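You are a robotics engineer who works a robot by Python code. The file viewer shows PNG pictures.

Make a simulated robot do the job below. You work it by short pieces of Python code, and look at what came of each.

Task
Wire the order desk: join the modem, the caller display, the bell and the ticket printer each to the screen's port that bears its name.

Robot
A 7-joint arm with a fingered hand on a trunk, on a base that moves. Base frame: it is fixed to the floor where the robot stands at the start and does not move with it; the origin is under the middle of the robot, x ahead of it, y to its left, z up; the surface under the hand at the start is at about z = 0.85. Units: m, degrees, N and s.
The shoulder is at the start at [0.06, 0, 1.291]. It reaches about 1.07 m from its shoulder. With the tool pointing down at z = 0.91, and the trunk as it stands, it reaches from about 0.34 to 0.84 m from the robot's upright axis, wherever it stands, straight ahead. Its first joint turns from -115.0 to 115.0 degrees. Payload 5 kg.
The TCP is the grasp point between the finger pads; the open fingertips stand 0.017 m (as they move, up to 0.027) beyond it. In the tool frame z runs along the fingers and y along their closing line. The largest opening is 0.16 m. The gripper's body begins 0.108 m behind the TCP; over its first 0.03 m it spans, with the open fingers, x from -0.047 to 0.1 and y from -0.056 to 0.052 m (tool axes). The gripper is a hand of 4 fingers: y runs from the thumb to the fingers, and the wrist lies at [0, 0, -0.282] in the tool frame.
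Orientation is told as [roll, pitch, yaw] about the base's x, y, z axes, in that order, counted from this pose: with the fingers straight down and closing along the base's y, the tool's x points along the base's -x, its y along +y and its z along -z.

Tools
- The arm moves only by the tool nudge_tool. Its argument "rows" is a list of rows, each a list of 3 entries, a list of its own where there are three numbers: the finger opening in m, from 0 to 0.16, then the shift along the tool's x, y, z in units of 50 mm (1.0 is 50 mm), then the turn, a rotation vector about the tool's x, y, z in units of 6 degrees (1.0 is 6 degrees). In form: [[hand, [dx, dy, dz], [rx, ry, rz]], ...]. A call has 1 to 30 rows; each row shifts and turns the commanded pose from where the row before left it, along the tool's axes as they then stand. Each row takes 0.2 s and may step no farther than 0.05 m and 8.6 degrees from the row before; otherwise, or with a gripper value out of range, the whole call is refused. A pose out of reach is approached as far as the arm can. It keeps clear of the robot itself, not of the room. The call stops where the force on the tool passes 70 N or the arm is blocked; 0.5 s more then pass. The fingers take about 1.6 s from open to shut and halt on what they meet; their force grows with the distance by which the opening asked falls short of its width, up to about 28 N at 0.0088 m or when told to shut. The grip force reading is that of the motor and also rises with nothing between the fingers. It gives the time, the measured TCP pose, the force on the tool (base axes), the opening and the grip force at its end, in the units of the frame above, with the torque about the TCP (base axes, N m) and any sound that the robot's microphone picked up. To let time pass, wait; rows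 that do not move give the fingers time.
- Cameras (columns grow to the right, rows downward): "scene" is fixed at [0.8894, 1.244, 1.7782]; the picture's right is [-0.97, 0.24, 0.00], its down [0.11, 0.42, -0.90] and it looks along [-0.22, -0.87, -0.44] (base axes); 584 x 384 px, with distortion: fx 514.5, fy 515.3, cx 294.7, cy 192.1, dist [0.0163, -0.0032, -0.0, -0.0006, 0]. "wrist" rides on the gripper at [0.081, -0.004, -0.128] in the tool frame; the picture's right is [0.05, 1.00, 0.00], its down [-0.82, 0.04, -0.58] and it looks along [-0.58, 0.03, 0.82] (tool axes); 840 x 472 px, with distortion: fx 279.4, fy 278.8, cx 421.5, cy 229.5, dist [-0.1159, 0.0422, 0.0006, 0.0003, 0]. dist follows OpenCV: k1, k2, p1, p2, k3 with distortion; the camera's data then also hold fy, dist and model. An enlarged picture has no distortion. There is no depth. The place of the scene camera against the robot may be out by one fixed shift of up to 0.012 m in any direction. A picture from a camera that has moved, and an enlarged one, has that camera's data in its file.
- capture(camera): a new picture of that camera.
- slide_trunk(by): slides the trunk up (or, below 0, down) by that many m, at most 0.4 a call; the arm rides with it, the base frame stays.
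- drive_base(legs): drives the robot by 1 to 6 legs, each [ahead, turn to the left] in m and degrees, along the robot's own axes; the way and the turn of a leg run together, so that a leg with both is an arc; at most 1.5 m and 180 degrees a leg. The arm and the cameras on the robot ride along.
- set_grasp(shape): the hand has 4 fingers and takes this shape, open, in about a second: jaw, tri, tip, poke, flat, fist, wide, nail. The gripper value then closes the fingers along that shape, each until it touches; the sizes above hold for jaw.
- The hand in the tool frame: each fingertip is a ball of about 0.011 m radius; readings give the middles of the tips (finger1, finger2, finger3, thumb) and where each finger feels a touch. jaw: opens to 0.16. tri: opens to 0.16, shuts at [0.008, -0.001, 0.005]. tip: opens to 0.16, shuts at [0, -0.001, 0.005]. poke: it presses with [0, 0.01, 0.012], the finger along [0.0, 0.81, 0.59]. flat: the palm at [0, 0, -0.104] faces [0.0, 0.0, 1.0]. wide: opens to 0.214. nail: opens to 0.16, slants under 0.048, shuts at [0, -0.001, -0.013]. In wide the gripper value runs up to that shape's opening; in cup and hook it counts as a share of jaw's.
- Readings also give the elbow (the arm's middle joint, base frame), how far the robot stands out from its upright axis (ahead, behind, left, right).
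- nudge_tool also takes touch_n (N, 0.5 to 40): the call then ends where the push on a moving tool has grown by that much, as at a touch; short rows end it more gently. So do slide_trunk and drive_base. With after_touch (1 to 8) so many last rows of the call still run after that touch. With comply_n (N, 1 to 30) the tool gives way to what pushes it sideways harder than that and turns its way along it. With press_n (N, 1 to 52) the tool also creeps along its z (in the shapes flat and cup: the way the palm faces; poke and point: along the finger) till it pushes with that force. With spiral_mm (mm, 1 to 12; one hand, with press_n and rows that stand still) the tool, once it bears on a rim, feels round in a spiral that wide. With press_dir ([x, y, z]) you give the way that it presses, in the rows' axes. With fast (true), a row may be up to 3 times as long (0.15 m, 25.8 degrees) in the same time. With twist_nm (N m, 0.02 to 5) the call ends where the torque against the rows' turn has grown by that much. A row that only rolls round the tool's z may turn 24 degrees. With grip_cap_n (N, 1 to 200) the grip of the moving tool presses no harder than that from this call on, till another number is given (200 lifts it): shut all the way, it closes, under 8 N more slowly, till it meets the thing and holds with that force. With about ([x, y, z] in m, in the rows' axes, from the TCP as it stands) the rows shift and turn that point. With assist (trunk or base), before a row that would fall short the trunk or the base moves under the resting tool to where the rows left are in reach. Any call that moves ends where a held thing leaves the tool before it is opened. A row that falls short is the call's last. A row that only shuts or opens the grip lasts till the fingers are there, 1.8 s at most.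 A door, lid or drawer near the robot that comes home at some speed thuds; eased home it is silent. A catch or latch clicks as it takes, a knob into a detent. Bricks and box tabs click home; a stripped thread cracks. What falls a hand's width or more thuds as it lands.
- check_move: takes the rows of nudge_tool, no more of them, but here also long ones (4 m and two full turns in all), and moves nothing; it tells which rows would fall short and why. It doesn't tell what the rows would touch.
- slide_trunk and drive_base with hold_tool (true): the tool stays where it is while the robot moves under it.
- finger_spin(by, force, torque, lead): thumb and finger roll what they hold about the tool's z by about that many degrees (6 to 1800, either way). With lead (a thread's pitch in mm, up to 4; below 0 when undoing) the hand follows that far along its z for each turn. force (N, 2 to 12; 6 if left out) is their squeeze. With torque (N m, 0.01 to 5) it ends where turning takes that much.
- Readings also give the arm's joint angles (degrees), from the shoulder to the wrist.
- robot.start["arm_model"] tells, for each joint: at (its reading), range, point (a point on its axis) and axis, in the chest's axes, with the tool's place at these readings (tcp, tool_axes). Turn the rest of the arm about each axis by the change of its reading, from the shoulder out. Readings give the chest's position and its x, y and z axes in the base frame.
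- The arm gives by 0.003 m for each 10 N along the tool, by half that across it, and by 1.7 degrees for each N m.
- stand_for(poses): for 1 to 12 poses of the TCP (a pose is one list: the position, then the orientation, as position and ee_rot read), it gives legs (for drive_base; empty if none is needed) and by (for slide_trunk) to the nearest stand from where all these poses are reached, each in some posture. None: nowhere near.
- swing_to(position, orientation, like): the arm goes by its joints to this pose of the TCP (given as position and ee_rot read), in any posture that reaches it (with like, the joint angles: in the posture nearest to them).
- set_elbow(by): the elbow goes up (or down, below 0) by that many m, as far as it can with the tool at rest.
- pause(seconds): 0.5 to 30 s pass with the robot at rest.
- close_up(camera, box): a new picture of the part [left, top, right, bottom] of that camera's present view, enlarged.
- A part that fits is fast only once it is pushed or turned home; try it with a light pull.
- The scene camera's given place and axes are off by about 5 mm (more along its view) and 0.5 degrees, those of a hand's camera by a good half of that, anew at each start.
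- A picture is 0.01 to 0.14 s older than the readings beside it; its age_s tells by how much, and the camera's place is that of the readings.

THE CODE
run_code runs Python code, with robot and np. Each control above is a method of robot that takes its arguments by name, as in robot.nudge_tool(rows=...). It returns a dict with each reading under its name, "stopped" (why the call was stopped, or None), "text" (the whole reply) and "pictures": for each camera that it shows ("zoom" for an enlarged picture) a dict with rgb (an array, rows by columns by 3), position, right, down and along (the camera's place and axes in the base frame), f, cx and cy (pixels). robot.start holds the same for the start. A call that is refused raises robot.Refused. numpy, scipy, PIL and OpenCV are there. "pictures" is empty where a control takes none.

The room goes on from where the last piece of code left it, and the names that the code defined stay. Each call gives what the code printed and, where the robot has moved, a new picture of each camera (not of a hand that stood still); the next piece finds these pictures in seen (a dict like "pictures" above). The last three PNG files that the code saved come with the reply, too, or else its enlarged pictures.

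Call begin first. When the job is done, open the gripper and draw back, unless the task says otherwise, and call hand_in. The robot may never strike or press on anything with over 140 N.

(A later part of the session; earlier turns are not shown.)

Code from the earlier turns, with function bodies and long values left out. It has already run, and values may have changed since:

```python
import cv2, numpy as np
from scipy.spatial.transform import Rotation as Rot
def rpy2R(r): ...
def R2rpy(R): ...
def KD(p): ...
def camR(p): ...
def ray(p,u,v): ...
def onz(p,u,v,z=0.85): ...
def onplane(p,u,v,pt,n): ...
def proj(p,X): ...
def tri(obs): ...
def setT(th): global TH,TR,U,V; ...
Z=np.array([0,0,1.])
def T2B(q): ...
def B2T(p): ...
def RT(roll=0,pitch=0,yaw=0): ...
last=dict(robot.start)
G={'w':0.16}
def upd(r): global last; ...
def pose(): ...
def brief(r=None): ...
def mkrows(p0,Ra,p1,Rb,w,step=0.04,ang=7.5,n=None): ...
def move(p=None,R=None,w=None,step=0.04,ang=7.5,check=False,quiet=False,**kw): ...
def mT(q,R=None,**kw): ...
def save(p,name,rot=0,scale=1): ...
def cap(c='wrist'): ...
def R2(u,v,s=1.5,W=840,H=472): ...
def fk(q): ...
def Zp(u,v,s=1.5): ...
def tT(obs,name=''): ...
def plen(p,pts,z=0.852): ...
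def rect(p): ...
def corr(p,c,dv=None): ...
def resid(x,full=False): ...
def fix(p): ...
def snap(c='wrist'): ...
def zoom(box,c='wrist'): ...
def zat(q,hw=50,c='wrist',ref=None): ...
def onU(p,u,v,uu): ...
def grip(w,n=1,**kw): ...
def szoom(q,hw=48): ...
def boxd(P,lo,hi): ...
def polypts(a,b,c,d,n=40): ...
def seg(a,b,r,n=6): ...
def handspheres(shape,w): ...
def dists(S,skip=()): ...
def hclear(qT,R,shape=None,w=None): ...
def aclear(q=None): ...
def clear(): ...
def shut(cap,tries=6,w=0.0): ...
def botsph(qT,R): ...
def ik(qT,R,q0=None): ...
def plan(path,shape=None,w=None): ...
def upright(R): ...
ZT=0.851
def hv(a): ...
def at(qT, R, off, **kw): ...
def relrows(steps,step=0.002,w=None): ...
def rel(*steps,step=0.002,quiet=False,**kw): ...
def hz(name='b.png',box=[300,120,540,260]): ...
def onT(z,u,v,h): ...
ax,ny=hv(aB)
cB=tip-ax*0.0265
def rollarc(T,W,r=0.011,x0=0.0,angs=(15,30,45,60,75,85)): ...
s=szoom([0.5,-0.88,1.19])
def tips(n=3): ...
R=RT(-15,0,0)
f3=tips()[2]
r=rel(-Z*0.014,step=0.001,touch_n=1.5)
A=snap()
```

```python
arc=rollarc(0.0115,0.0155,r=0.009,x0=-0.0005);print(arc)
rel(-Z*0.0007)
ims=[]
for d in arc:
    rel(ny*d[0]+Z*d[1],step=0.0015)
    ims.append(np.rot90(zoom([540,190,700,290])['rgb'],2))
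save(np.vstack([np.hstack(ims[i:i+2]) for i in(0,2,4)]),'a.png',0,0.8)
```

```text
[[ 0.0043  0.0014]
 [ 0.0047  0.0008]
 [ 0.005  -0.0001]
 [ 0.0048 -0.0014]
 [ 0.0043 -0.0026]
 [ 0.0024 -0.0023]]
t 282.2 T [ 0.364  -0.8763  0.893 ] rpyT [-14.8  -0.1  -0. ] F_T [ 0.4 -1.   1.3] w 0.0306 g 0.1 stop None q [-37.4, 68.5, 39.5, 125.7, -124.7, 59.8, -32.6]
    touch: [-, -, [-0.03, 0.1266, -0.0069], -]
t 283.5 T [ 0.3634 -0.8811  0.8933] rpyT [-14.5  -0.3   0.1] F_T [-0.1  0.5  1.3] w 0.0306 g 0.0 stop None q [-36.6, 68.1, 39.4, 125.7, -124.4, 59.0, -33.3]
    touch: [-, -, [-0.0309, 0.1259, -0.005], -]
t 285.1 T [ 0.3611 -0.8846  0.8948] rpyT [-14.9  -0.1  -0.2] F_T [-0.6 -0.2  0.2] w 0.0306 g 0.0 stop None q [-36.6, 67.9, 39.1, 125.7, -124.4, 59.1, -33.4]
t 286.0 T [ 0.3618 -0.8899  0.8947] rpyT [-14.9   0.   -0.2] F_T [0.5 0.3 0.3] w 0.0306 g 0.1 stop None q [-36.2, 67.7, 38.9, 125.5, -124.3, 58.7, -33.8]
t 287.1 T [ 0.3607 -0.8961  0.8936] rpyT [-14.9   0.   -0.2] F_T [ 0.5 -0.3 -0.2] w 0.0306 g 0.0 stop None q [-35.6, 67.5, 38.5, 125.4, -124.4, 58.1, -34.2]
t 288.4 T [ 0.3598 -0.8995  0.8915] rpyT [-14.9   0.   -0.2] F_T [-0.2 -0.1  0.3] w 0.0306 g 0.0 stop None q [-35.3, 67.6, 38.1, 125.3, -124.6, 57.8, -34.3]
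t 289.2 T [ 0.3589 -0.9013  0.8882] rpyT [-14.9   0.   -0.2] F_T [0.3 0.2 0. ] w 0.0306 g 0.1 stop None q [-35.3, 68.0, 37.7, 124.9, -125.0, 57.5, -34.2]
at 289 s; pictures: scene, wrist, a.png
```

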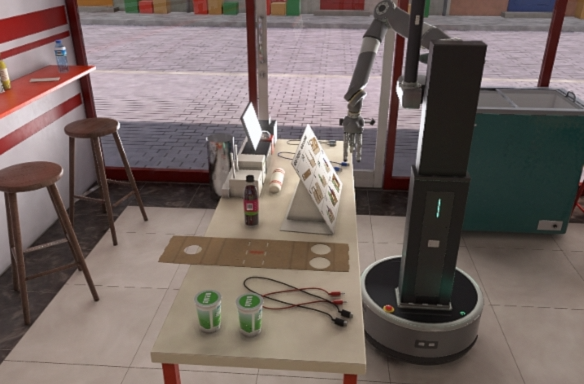

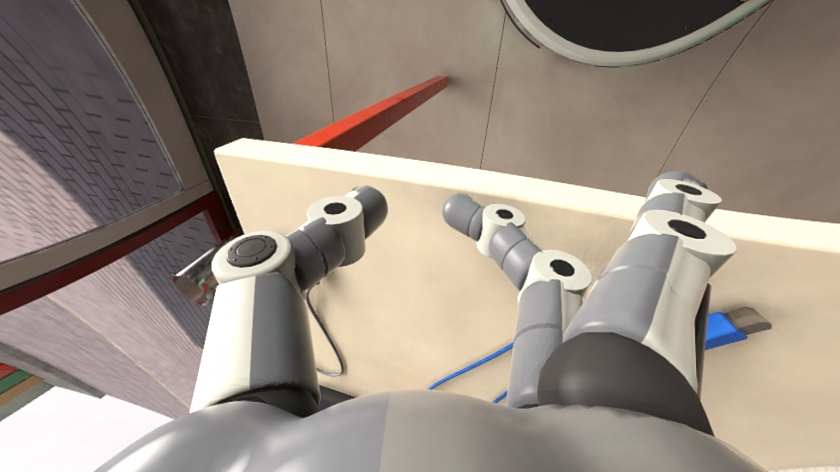

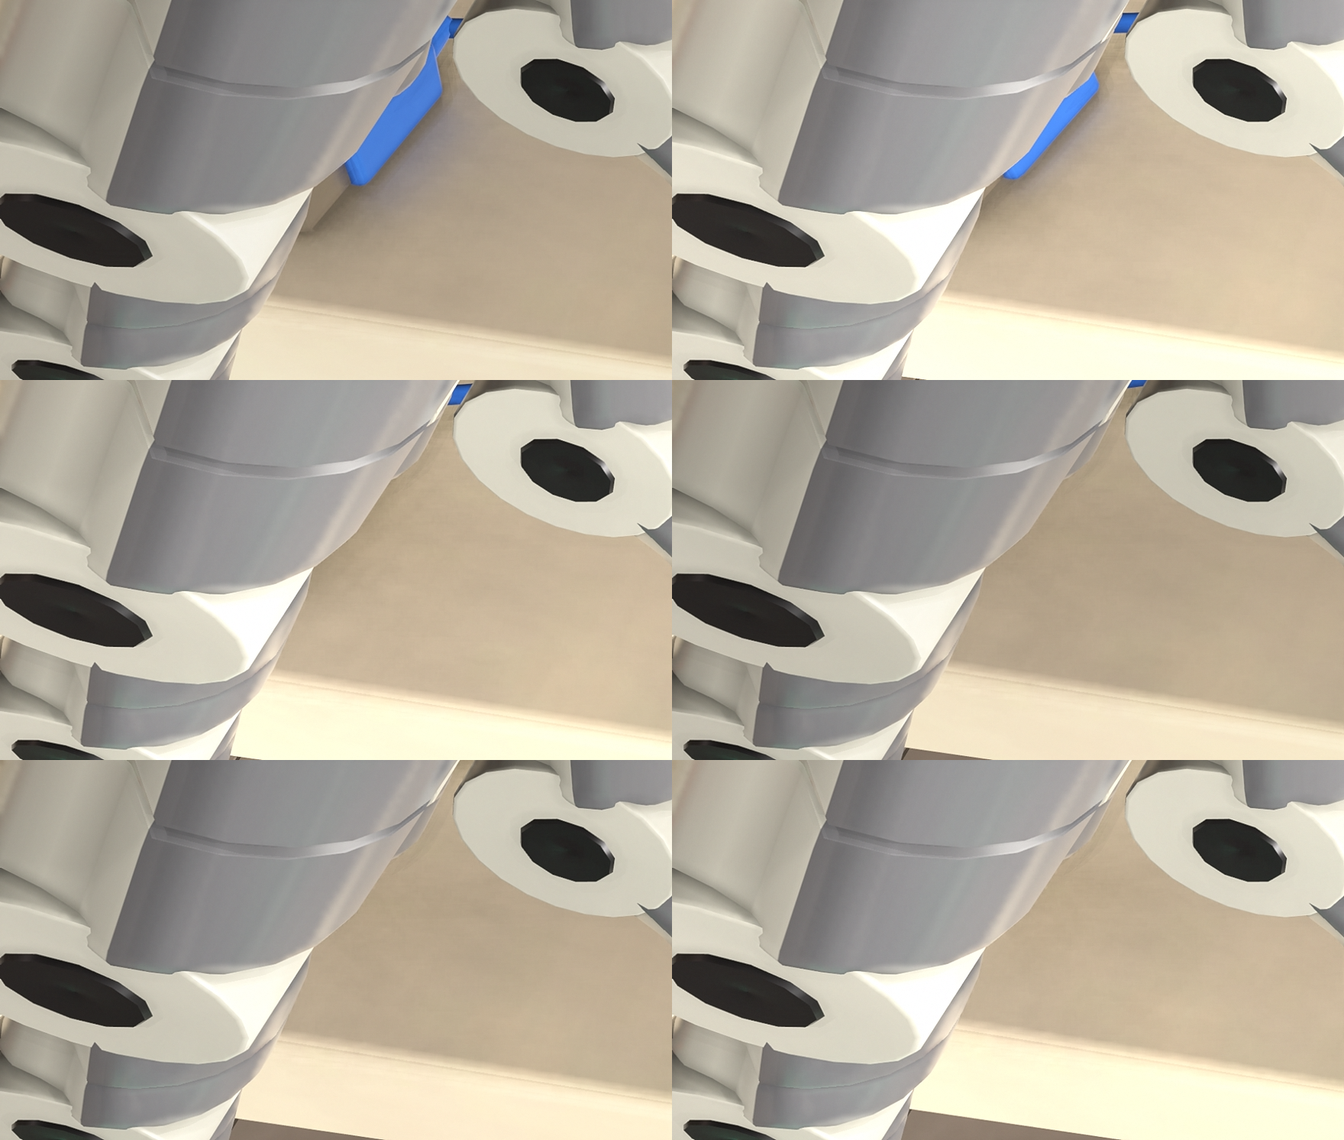

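```python
rel(Z*0.03,step=0.005,quiet=True)
mT([0.42,-0.78,0.93],RT(0,0,0),quiet=True)
A=snap();z=zat(cB+[0,0,0.01],80,ref=A);save(z,'a.png',2,1.5)
```

```text
at 292 s; pictures: scene, wrist, a.png
```

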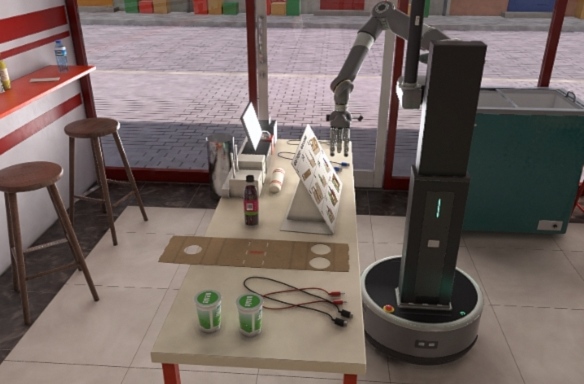

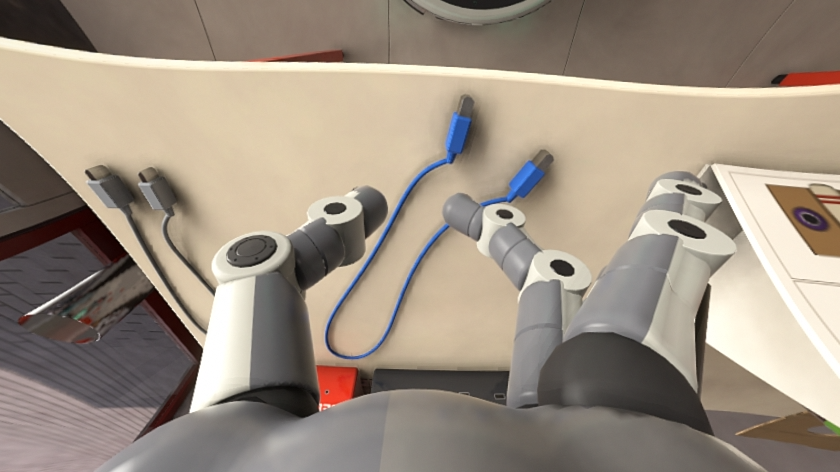

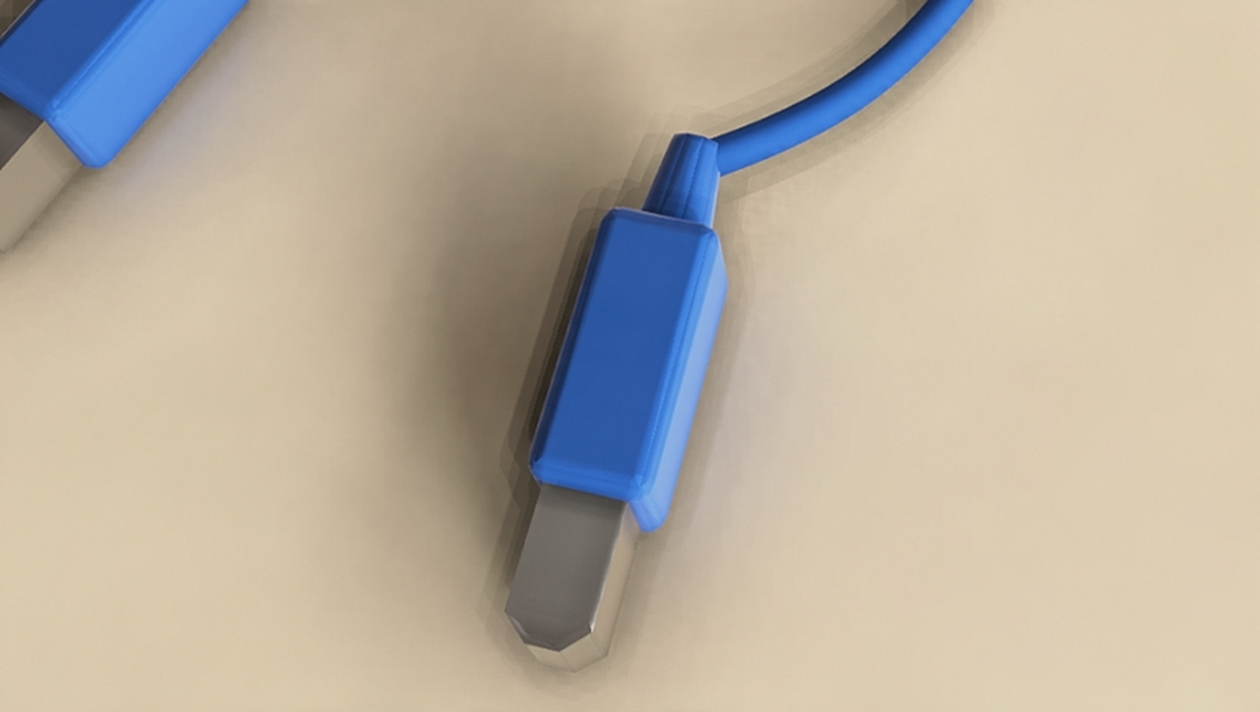

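```python
tip=onT(z,543,646,0.0125);bo=onT(z,695,143,0.0085);print(tip,bo,np.linalg.norm((tip-bo)[:2]))
print('top center',onT(z,625,345,0.0155))
aB=np.degrees(np.arctan2(*(tip-bo)[[1,0]]));ax,ny=hv(aB);cB=onT(z,625,345,0.0155);cB[2]=ZT;print(aB,cB)
R=RT(-15,0,0)
mT([0.38,-0.87,0.95],R,quiet=True)
f3=np.array([-0.0302,0.1245,-0.0152])
at(cB+ax*0.002+ny*0.0015+[0,0,0.033],R,f3,step=0.02)
r=rel(-Z*0.012,step=0.001,touch_n=1.5);print(B2T(pose()[0]+pose()[1]@f3))
dn=[float(x) for x in pose()[1].T@(-Z)]
ims=[]
for i in range(4):
    rel(ny*0.006,step=0.0008,press_n=3,press_dir=dn);print(B2T(pose()[0]+pose()[1]@f3))
    ims.append(np.rot90(zoom([540,190,700,290])['rgb'],2))
save(np.vstack([np.hstack(ims[i:i+2]) for i in(0,2)]),'a.png',0,0.8)
```

```text
[ 0.3685 -0.7485  0.8635] [ 0.4166 -0.7562  0.8595] 0.048747917798506415
top center [ 0.3938 -0.7527  0.8665]
170.837095457532 [ 0.3938 -0.7527  0.851 ]
t 294.1 T [ 0.3597 -0.8782  0.9004] rpyT [-15.2   0.2  -0.1] F_T [-0.2  0.3 -1.1] w 0.0306 g 0.1 stop None q [-37.7, 66.9, 39.1, 126.6, -123.6, 59.2, -32.3]
t 296.9 T [ 0.3595 -0.8761  0.8944] rpyT [-15.    0.1  -0.1] F_T [-0.1  0.2  0.9] w 0.0306 g 0.0 stop stopped in row 12: the force on the tool changed by as much as was asked; the commanded pose now lies on the row's line, as far along as the tool got q [-38.1, 68.0, 38.5, 125.8, -124.5, 58.9, -31.8]
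    touch: [-, -, [-0.0296, 0.1273, -0.005], -]
[ 0.3899 -0.752   0.8768]
t 299.0 T [ 0.3592 -0.8819  0.8922] rpyT [-14.6   0.   -0.1] F_T [-0.6  1.1  2.5] w 0.0306 g 0.0 stop None q [-37.2, 67.9, 38.2, 125.7, -124.5, 57.9, -32.2]
    touch: [-, -, [-0.0308, 0.1294, -0.0067], -]
[ 0.3897 -0.7576  0.8755]
t 300.9 T [ 0.3583 -0.8878  0.8916] rpyT [-14.5  -0.1  -0.1] F_T [-0.3  0.9  4. ] w 0.0306 g 0.0 stop None q [-36.7, 67.7, 37.9, 125.7, -124.5, 57.3, -32.6]
    touch: [-, -, [-0.0313, 0.1311, -0.0078], -]
[ 0.3887 -0.7635  0.8752]
t 303.2 T [ 0.3569 -0.8956  0.8892] rpyT [-15.2   0.    0. ] F_T [0.5 1.3 0.4] w 0.0306 g 0.1 stop None q [-36.7, 67.8, 37.2, 125.3, -124.8, 57.4, -32.8]
[ 0.3871 -0.7715  0.8712]
t 305.1 T [ 0.3568 -0.9012  0.8824] rpyT [-15.3   0.    0. ] F_T [ 0.8  0.3 -0.6] w 0.0306 g 0.1 stop None q [-36.5, 68.5, 36.4, 124.6, -125.6, 56.9, -32.7]
[ 0.387  -0.7771  0.8642]
at 305 s; pictures: scene, wrist, a.png
```

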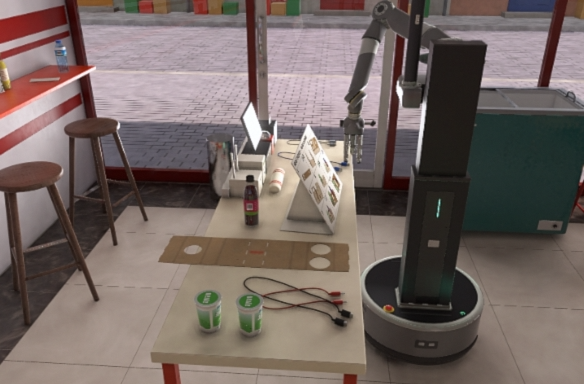

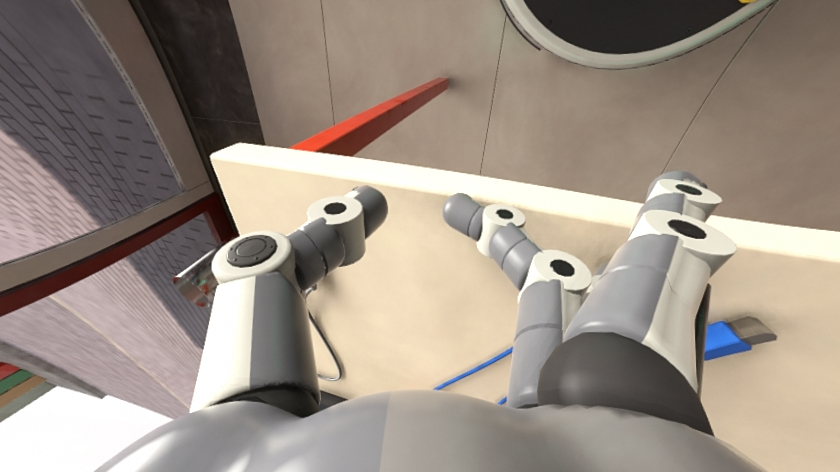

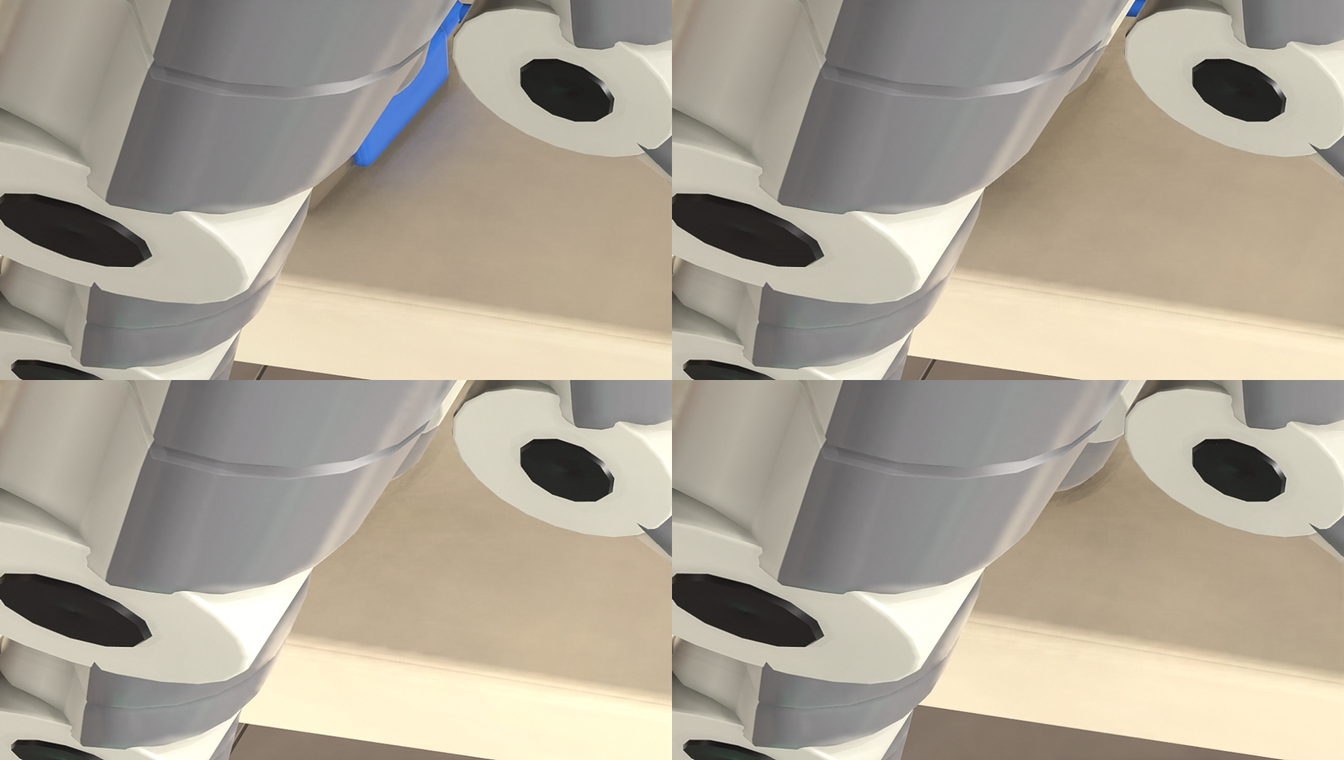

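```python
print(last['fingertips'])
rel(Z*0.035,step=0.005,quiet=True)
mT([0.42,-0.78,0.93],RT(0,0,0),quiet=True)
A=snap();z=zat(cB+[0,0,0.01],80,ref=A);save(z,'a.png',2,1.5)
```

```text
[[0.0306, 0.1241, -0.0155], [0.0002, 0.0252, 0.0065], [-0.0307, 0.1233, -0.0131], [-0.0004, -0.0281, 0.0043]]
at 308 s; pictures: scene, wrist, a.png
```

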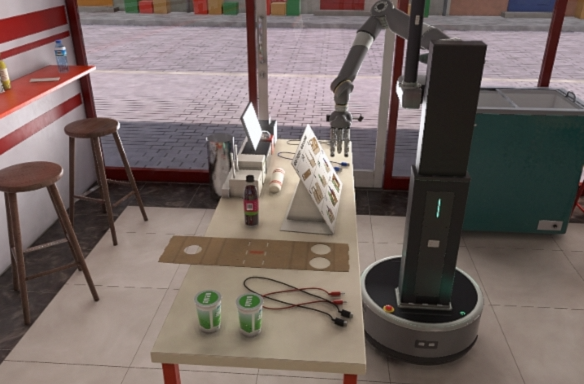

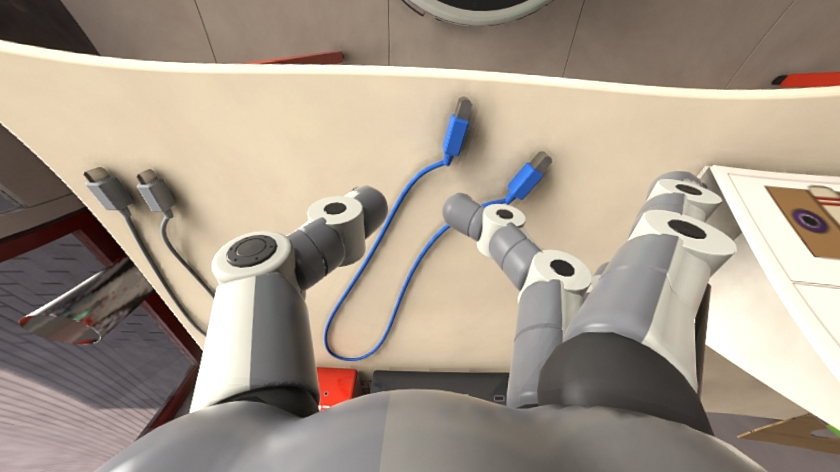

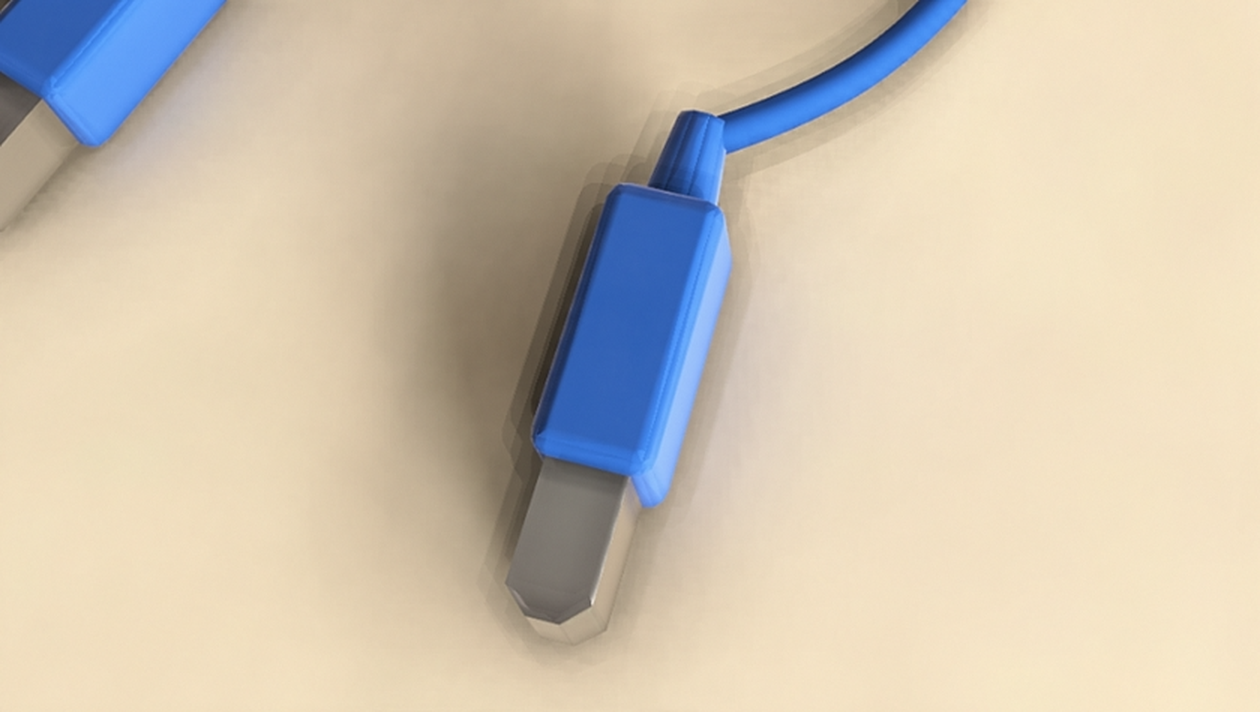

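```python
PC=np.array([0,-0.001,0.0055])
R=RT(0,0,aB-180)
grip(0.024,2)
at(cB+[0,0,0.03],R,PC,step=0.02)
r=rel(-Z*0.022,step=0.001,touch_n=2);print(B2T(pose()[0]+pose()[1]@PC))
hz('a.png')
rel(Z*0.0005,quiet=True)
shut(10)
hz('b.png')
rel(Z*0.03,step=0.004);print(last['fingertips'],last.get('touch'))
hz('c.png')
```

```text
t 310.2 T [ 0.3934 -0.7523  0.887 ] rpyT [ 0.1  0.4 -9. ] F_T [ 0.1  0.3 -0.7] w 0.0245 g 0.1 stop None q [-39.9, 74.5, 46.9, 122.1, -113.6, 53.0, -25.8]
t 315.2 T [ 0.3971 -0.7504  0.8683] rpyT [ 0.1  0.4 -8.9] F_T [-1.1 -0.5  0.3] w 0.0245 g 0.1 stop stopped in row 22: the force on the tool changed by as much as was asked; the commanded pose now lies on the row's line, as far along as the tool got q [-41.0, 76.6, 45.3, 120.1, -115.0, 52.1, -25.1]
    touch: [-, -, -, [-0.0058, -0.0282, 0.02]]
[ 0.3969 -0.7514  0.8628]
w 0.008 g 9.7 tips [[0.0296, 0.0956, 0.0044], [-0.0003, 0.0133, 0.006], [-0.0295, 0.0965, 0.0035], [0.0004, -0.0166, 0.0037]] touch [None, [0.0, 0.0066, 0.006], None, [-0.0005, -0.0063, 0.005]] F [-0.4 -0.1 -0.5]
t 320.1 T [ 0.3955 -0.7508  0.8995] rpyT [ 0.2  0.3 -9. ] F_T [-0.4  0.1 -1.4] w 0.0081 g 10.0 stop None q [-39.7, 73.0, 47.5, 122.7, -111.7, 52.7, -26.5]
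    touch: [-, [-0.0005, 0.0062, 0.005], -, [-0.0002, -0.0052, 0.0039]]
[[0.0296, 0.0948, 0.0044], [-0.0003, 0.0133, 0.006], [-0.0302, 0.0936, 0.0045], [0.0004, -0.0166, 0.0037]] [None, [-0.0005, 0.0062, 0.005], None, [-0.0002, -0.0052, 0.0039]]
at 320 s; pictures: scene, wrist, a.png, b.png, c.png
```

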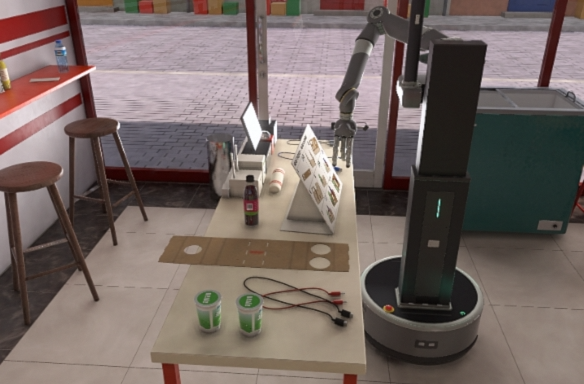

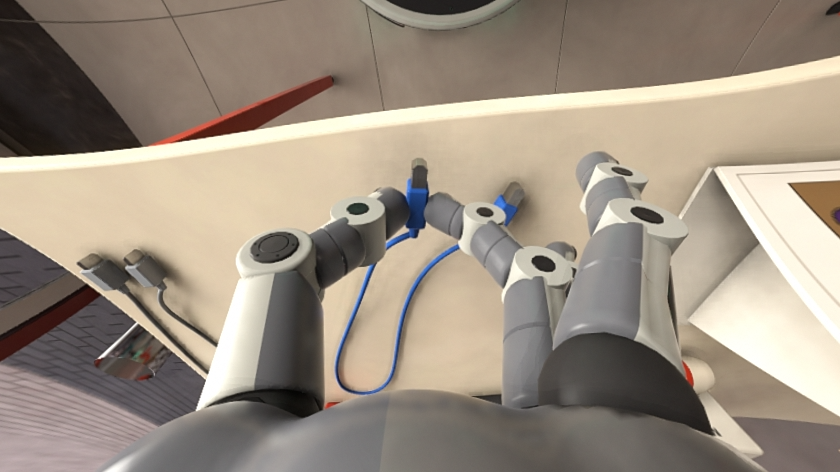

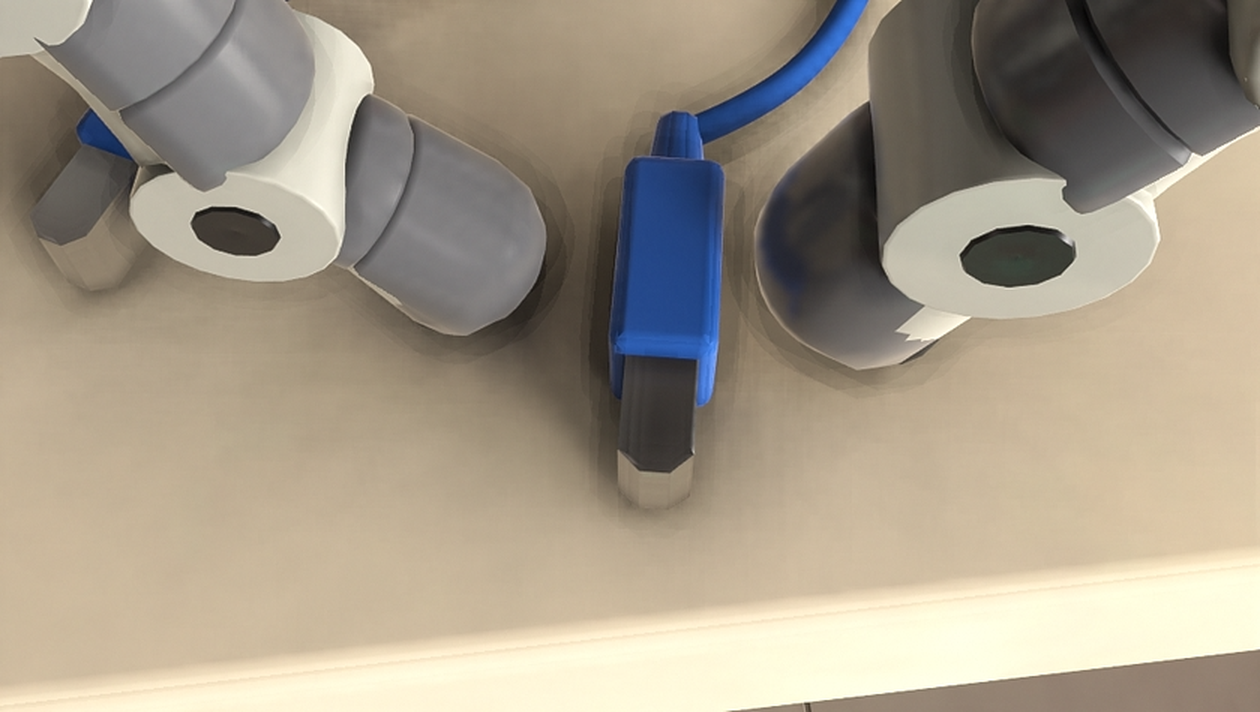

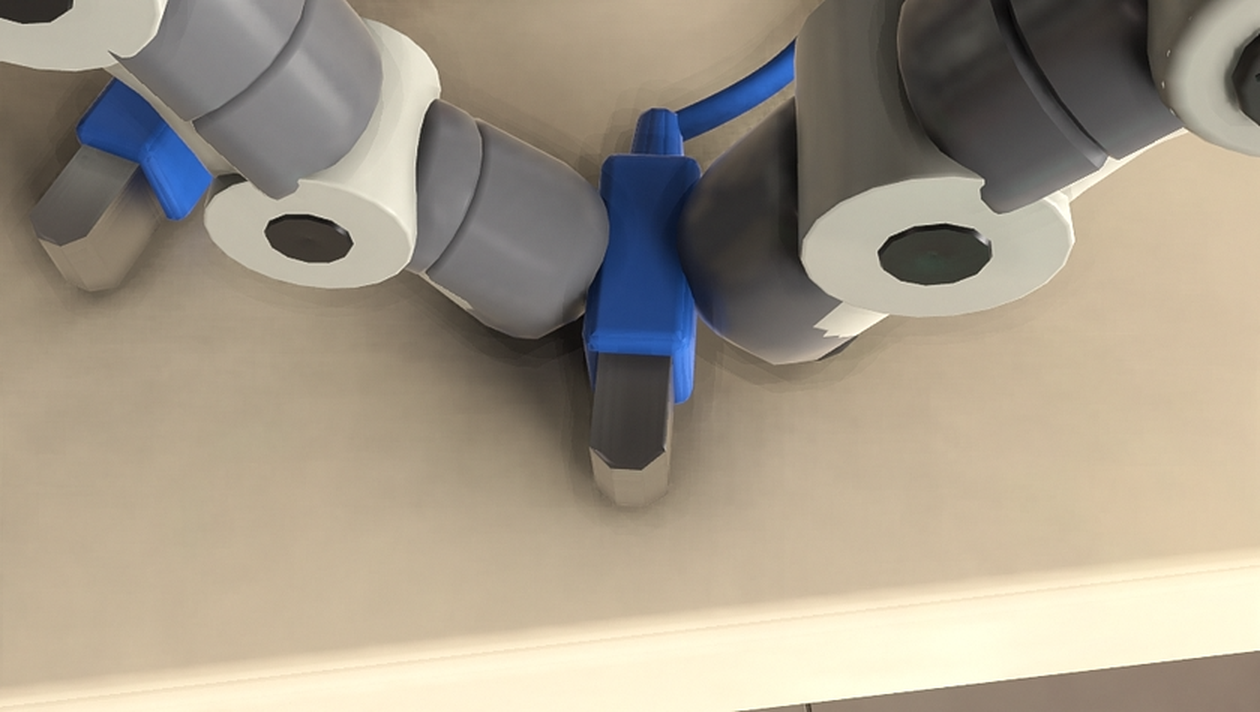

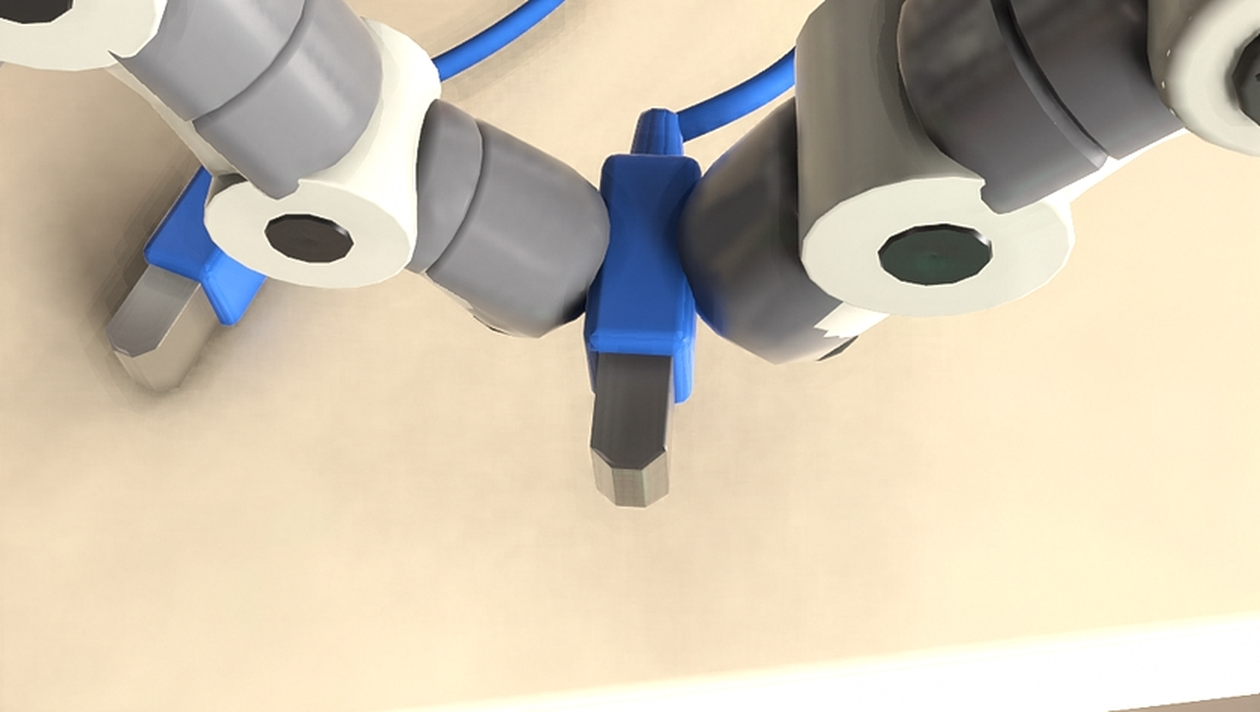

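```python
def gs(r=None):
    r=r or last;print('t',r['t'],'cmd',G['w'],'w',r['width'],'g',r['gripper_force'],np.array(r['fingertips'])[:,1:].round(4).tolist())
rel(Z*0.01,step=0.004,quiet=True)
for w,cap_ in[(0.005,200),(0.005,200),(0.002,200),(0.0,200),(0.0,200),(0.006,200)]:
    grip(w,4,grip_cap_n=cap_);gs()
hz('c.png')
```

```text
t 322.5 cmd 0.005 w 0.0081 g 10.2 [[0.0948, 0.0044], [0.0133, 0.006], [0.0936, 0.0045], [-0.0166, 0.0037]]
t 323.4 cmd 0.005 w 0.0081 g 9.5 [[0.0948, 0.0044], [0.0133, 0.006], [0.0936, 0.0045], [-0.0166, 0.0037]]
t 324.4 cmd 0.002 w 0.0085 g 28.1 [[0.0947, 0.004], [0.0139, 0.005], [0.0952, 0.0041], [-0.0142, 0.003]]
t 325.4 cmd 0.0 w 0.0085 g 28.0 [[0.0947, 0.004], [0.0139, 0.005], [0.0952, 0.0041], [-0.0142, 0.003]]
t 326.3 cmd 0.0 w 0.0085 g 28.2 [[0.0947, 0.004], [0.0139, 0.005], [0.0952, 0.0041], [-0.0142, 0.003]]
t 327.6 cmd 0.006 w 0.0086 g 7.8 [[0.0941, 0.0048], [0.0144, 0.0063], [0.0938, 0.0043], [-0.0161, 0.004]]
at 328 s; pictures: scene, wrist, c.png
```

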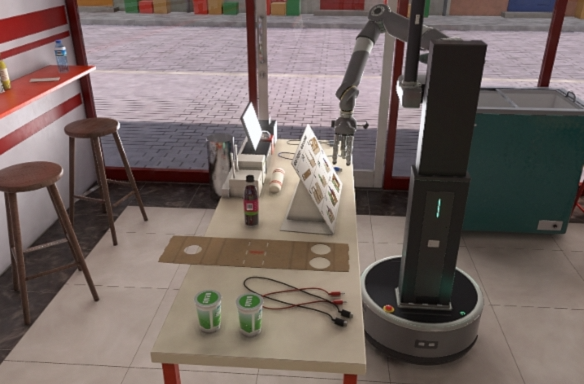

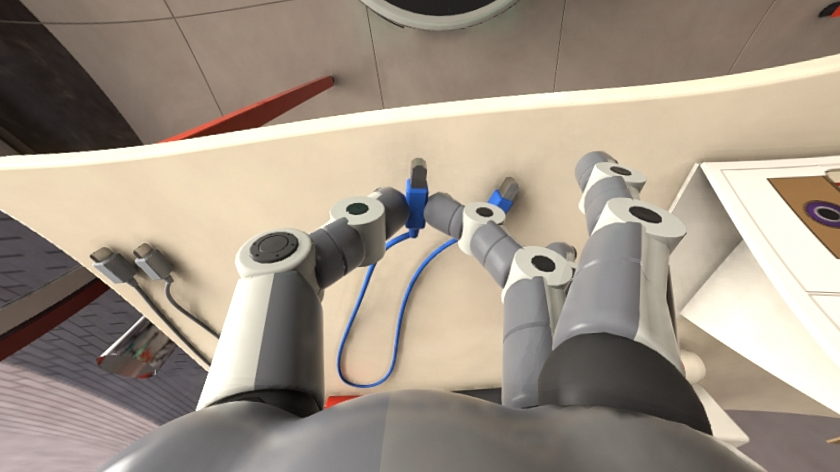

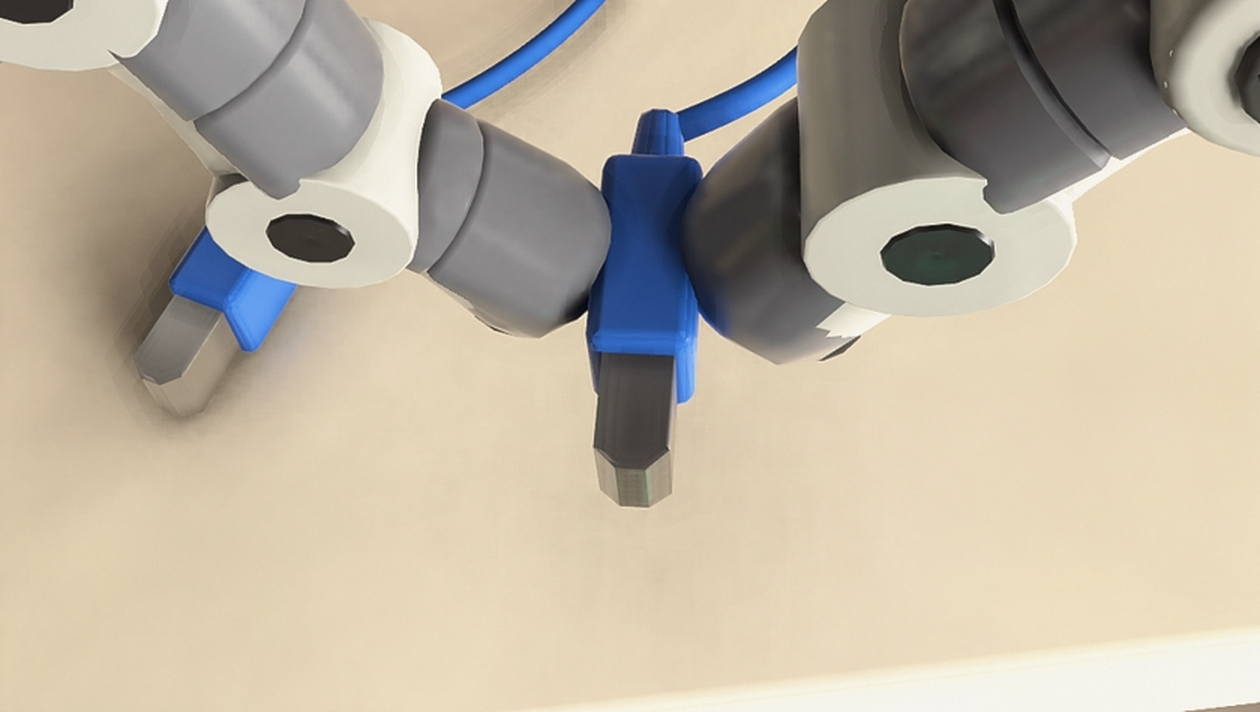

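```python
grip(0.004,2)
p,R=pose();q0=B2T(p);R_0=R.copy()
ims=[]
mT(q0+[0.04,-0.06,0.01],step=0.01,quiet=True);q0=B2T(pose()[0])
for ro in(0,25,50):
    mT(q0,R_0@Rot.from_euler('x',-ro,degrees=True).as_matrix(),ang=4);clear()
    ims.append(np.rot90(zoom([240,130,600,400])['rgb'],2))
save(np.vstack(ims),'a.png',0,1.1)
save(szoom(q0,40),'c.png',0,1.5)
```

```text
t 330.9 T [ 0.4363 -0.8106  0.9173] rpyT [ 0.2  0.4 -8.9] F_T [-0.1 -0.  -0.8] w 0.0087 g 13.3 stop None q [-35.3, 70.9, 48.8, 116.0, -101.7, 52.7, -42.4]
    touch: [-, [0.0001, 0.0058, 0.0053], -, [-0.0002, -0.0062, 0.0035]]
hand {'table': 0.0499, 'sign': 0.1253, 'wrap': 0.1893, 'screen': 0.2463} arm {'sign': 0.2303, 'table': 0.2849, 'dome': 0.3331, 'screen': 0.3425} [ 0.238 -1.013  1.475]
t 332.8 T [ 0.4365 -0.8116  0.9183] rpyT [24.9  0.2 -8.8] F_T [ 0.2 -0.3  0.3] w 0.0086 g 13.9 stop None q [-16.1, 82.9, 55.8, 110.7, -80.7, 47.5, -76.2]
    touch: [-, [-0.0003, 0.0058, 0.0052], -, [0.0, -0.0062, 0.0045]]
hand {'table': 0.0464, 'sign': 0.1481, 'wrap': 0.2161, 'screen': 0.2531} arm {'table': 0.2587, 'printer': 0.3225, 'dome': 0.3302, 'sign': 0.3368} [ 0.135 -1.087  1.399]
t 334.9 T [ 0.4368 -0.8112  0.9179] rpyT [50.7  0.4 -9. ] F_T [-0.2 -1.   0. ] w 0.0086 g 14.2 stop None q [-4.5, 100.9, 61.8, 97.1, -64.3, 63.4, -112.6]
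    touch: [-, [0.0001, 0.0059, 0.0047], -, [-0.0001, -0.0058, 0.0043]]
hand {'table': 0.0415, 'sign': 0.187, 'wrap': 0.2503, 'printer': 0.2592} arm {'table': 0.1822, 'printer': 0.3002, 'dome': 0.3224, 'bell': 0.3263} [ 0.059 -1.096  1.279]
at 335 s; pictures: scene, wrist, a.png, c.png
```

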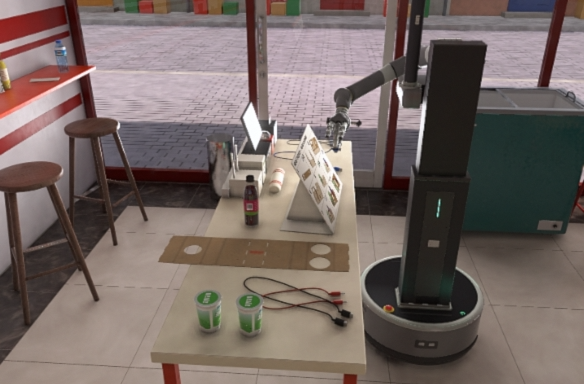

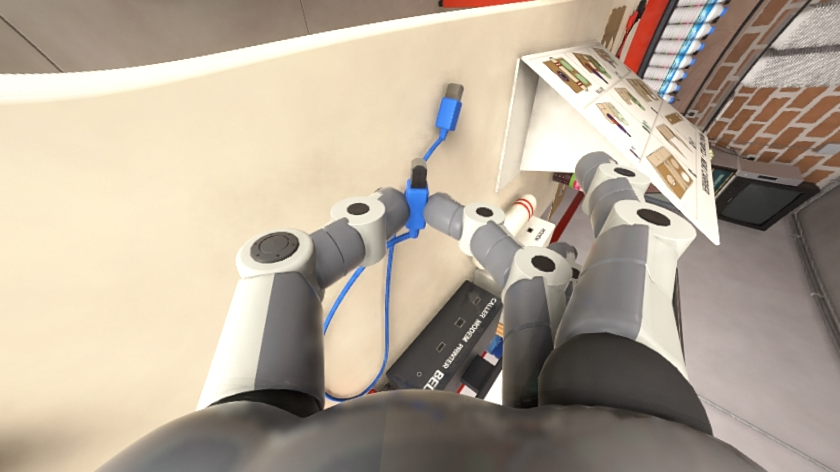

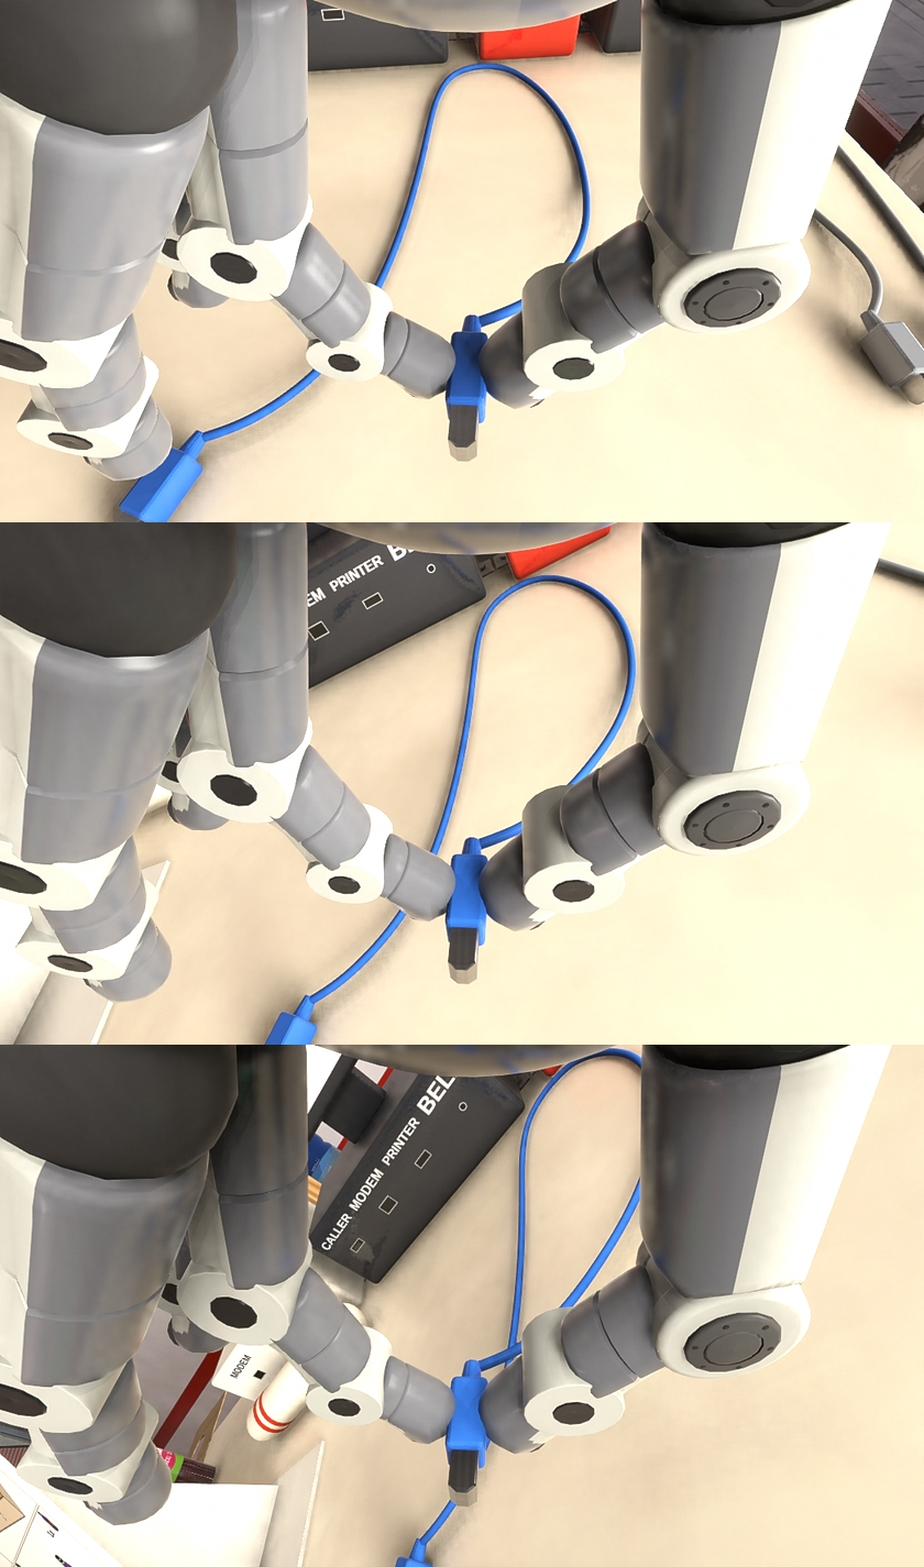

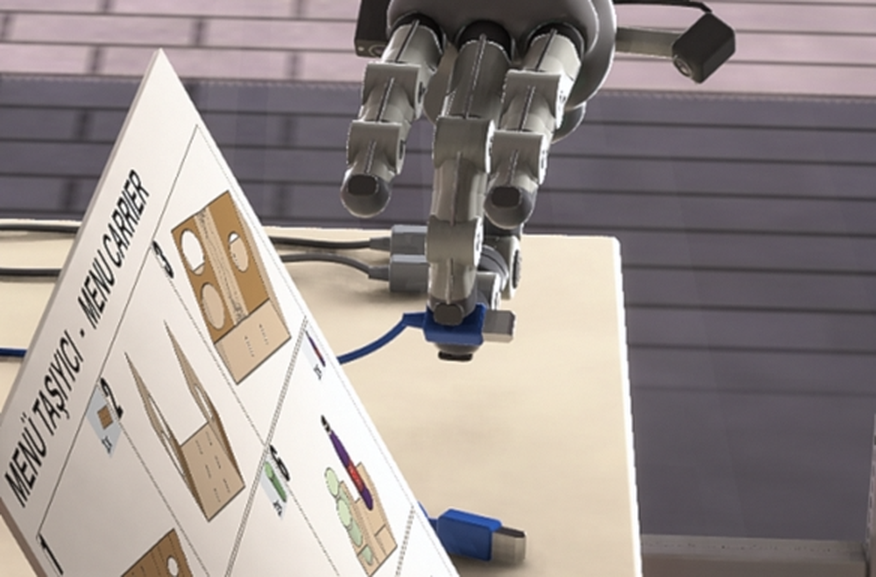

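```python
mT(q0,R_0,ang=4,quiet=True)
mT([q0[0]-0.02,q0[1],0.88],R_0,step=0.01)
r=rel(-Z*0.016,step=0.001,touch_n=2)
grip(0.014,2);gs();grip(0.024,2);gs();grip(0.024,5);gs()
rel(Z*0.03,step=0.005,quiet=True);gs()
z=hz('a.png')
```

```text
t 339.9 T [ 0.4163 -0.8082  0.881 ] rpyT [ 0.6  0.1 -9. ] F_T [-0.6  0.4 -0.1] w 0.0079 g 13.1 stop None q [-37.4, 72.5, 43.2, 116.7, -105.6, 46.9, -35.8]
    touch: [-, [0.0004, 0.0071, 0.0051], -, [0.0002, -0.0045, 0.0048]]
t 343.1 T [ 0.4153 -0.8112  0.8698] rpyT [ 0.6  0.1 -9. ] F_T [-0.7  1.1  1.4] w 0.0079 g 13.7 stop stopped in row 14: the force on the tool changed by as much as was asked; the commanded pose now lies on the row's line, as far along as the tool got q [-38.0, 73.8, 42.1, 115.7, -106.7, 46.3, -35.1]
    touch: [-, [0.0, 0.0066, 0.0048], -, [0.0, -0.0061, 0.0055]]
t 344.5 cmd 0.014 w 0.0145 g 0.0 [[0.1231, -0.0155], [0.0174, 0.0067], [0.1259, -0.0146], [-0.0203, 0.0038]]
t 345.6 cmd 0.024 w 0.0255 g 0.1 [[0.1231, -0.0155], [0.0209, 0.0064], [0.1259, -0.0146], [-0.0273, 0.0055]]
t 347.0 cmd 0.024 w 0.0241 g 0.1 [[0.1231, -0.0155], [0.0209, 0.0064], [0.1259, -0.0146], [-0.0237, 0.0041]]
t 348.5 cmd 0.024 w 0.0241 g 0.1 [[0.1231, -0.0155], [0.0209, 0.0064], [0.1259, -0.0146], [-0.0237, 0.0041]]
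at 349 s; pictures: scene, wrist, a.png
```

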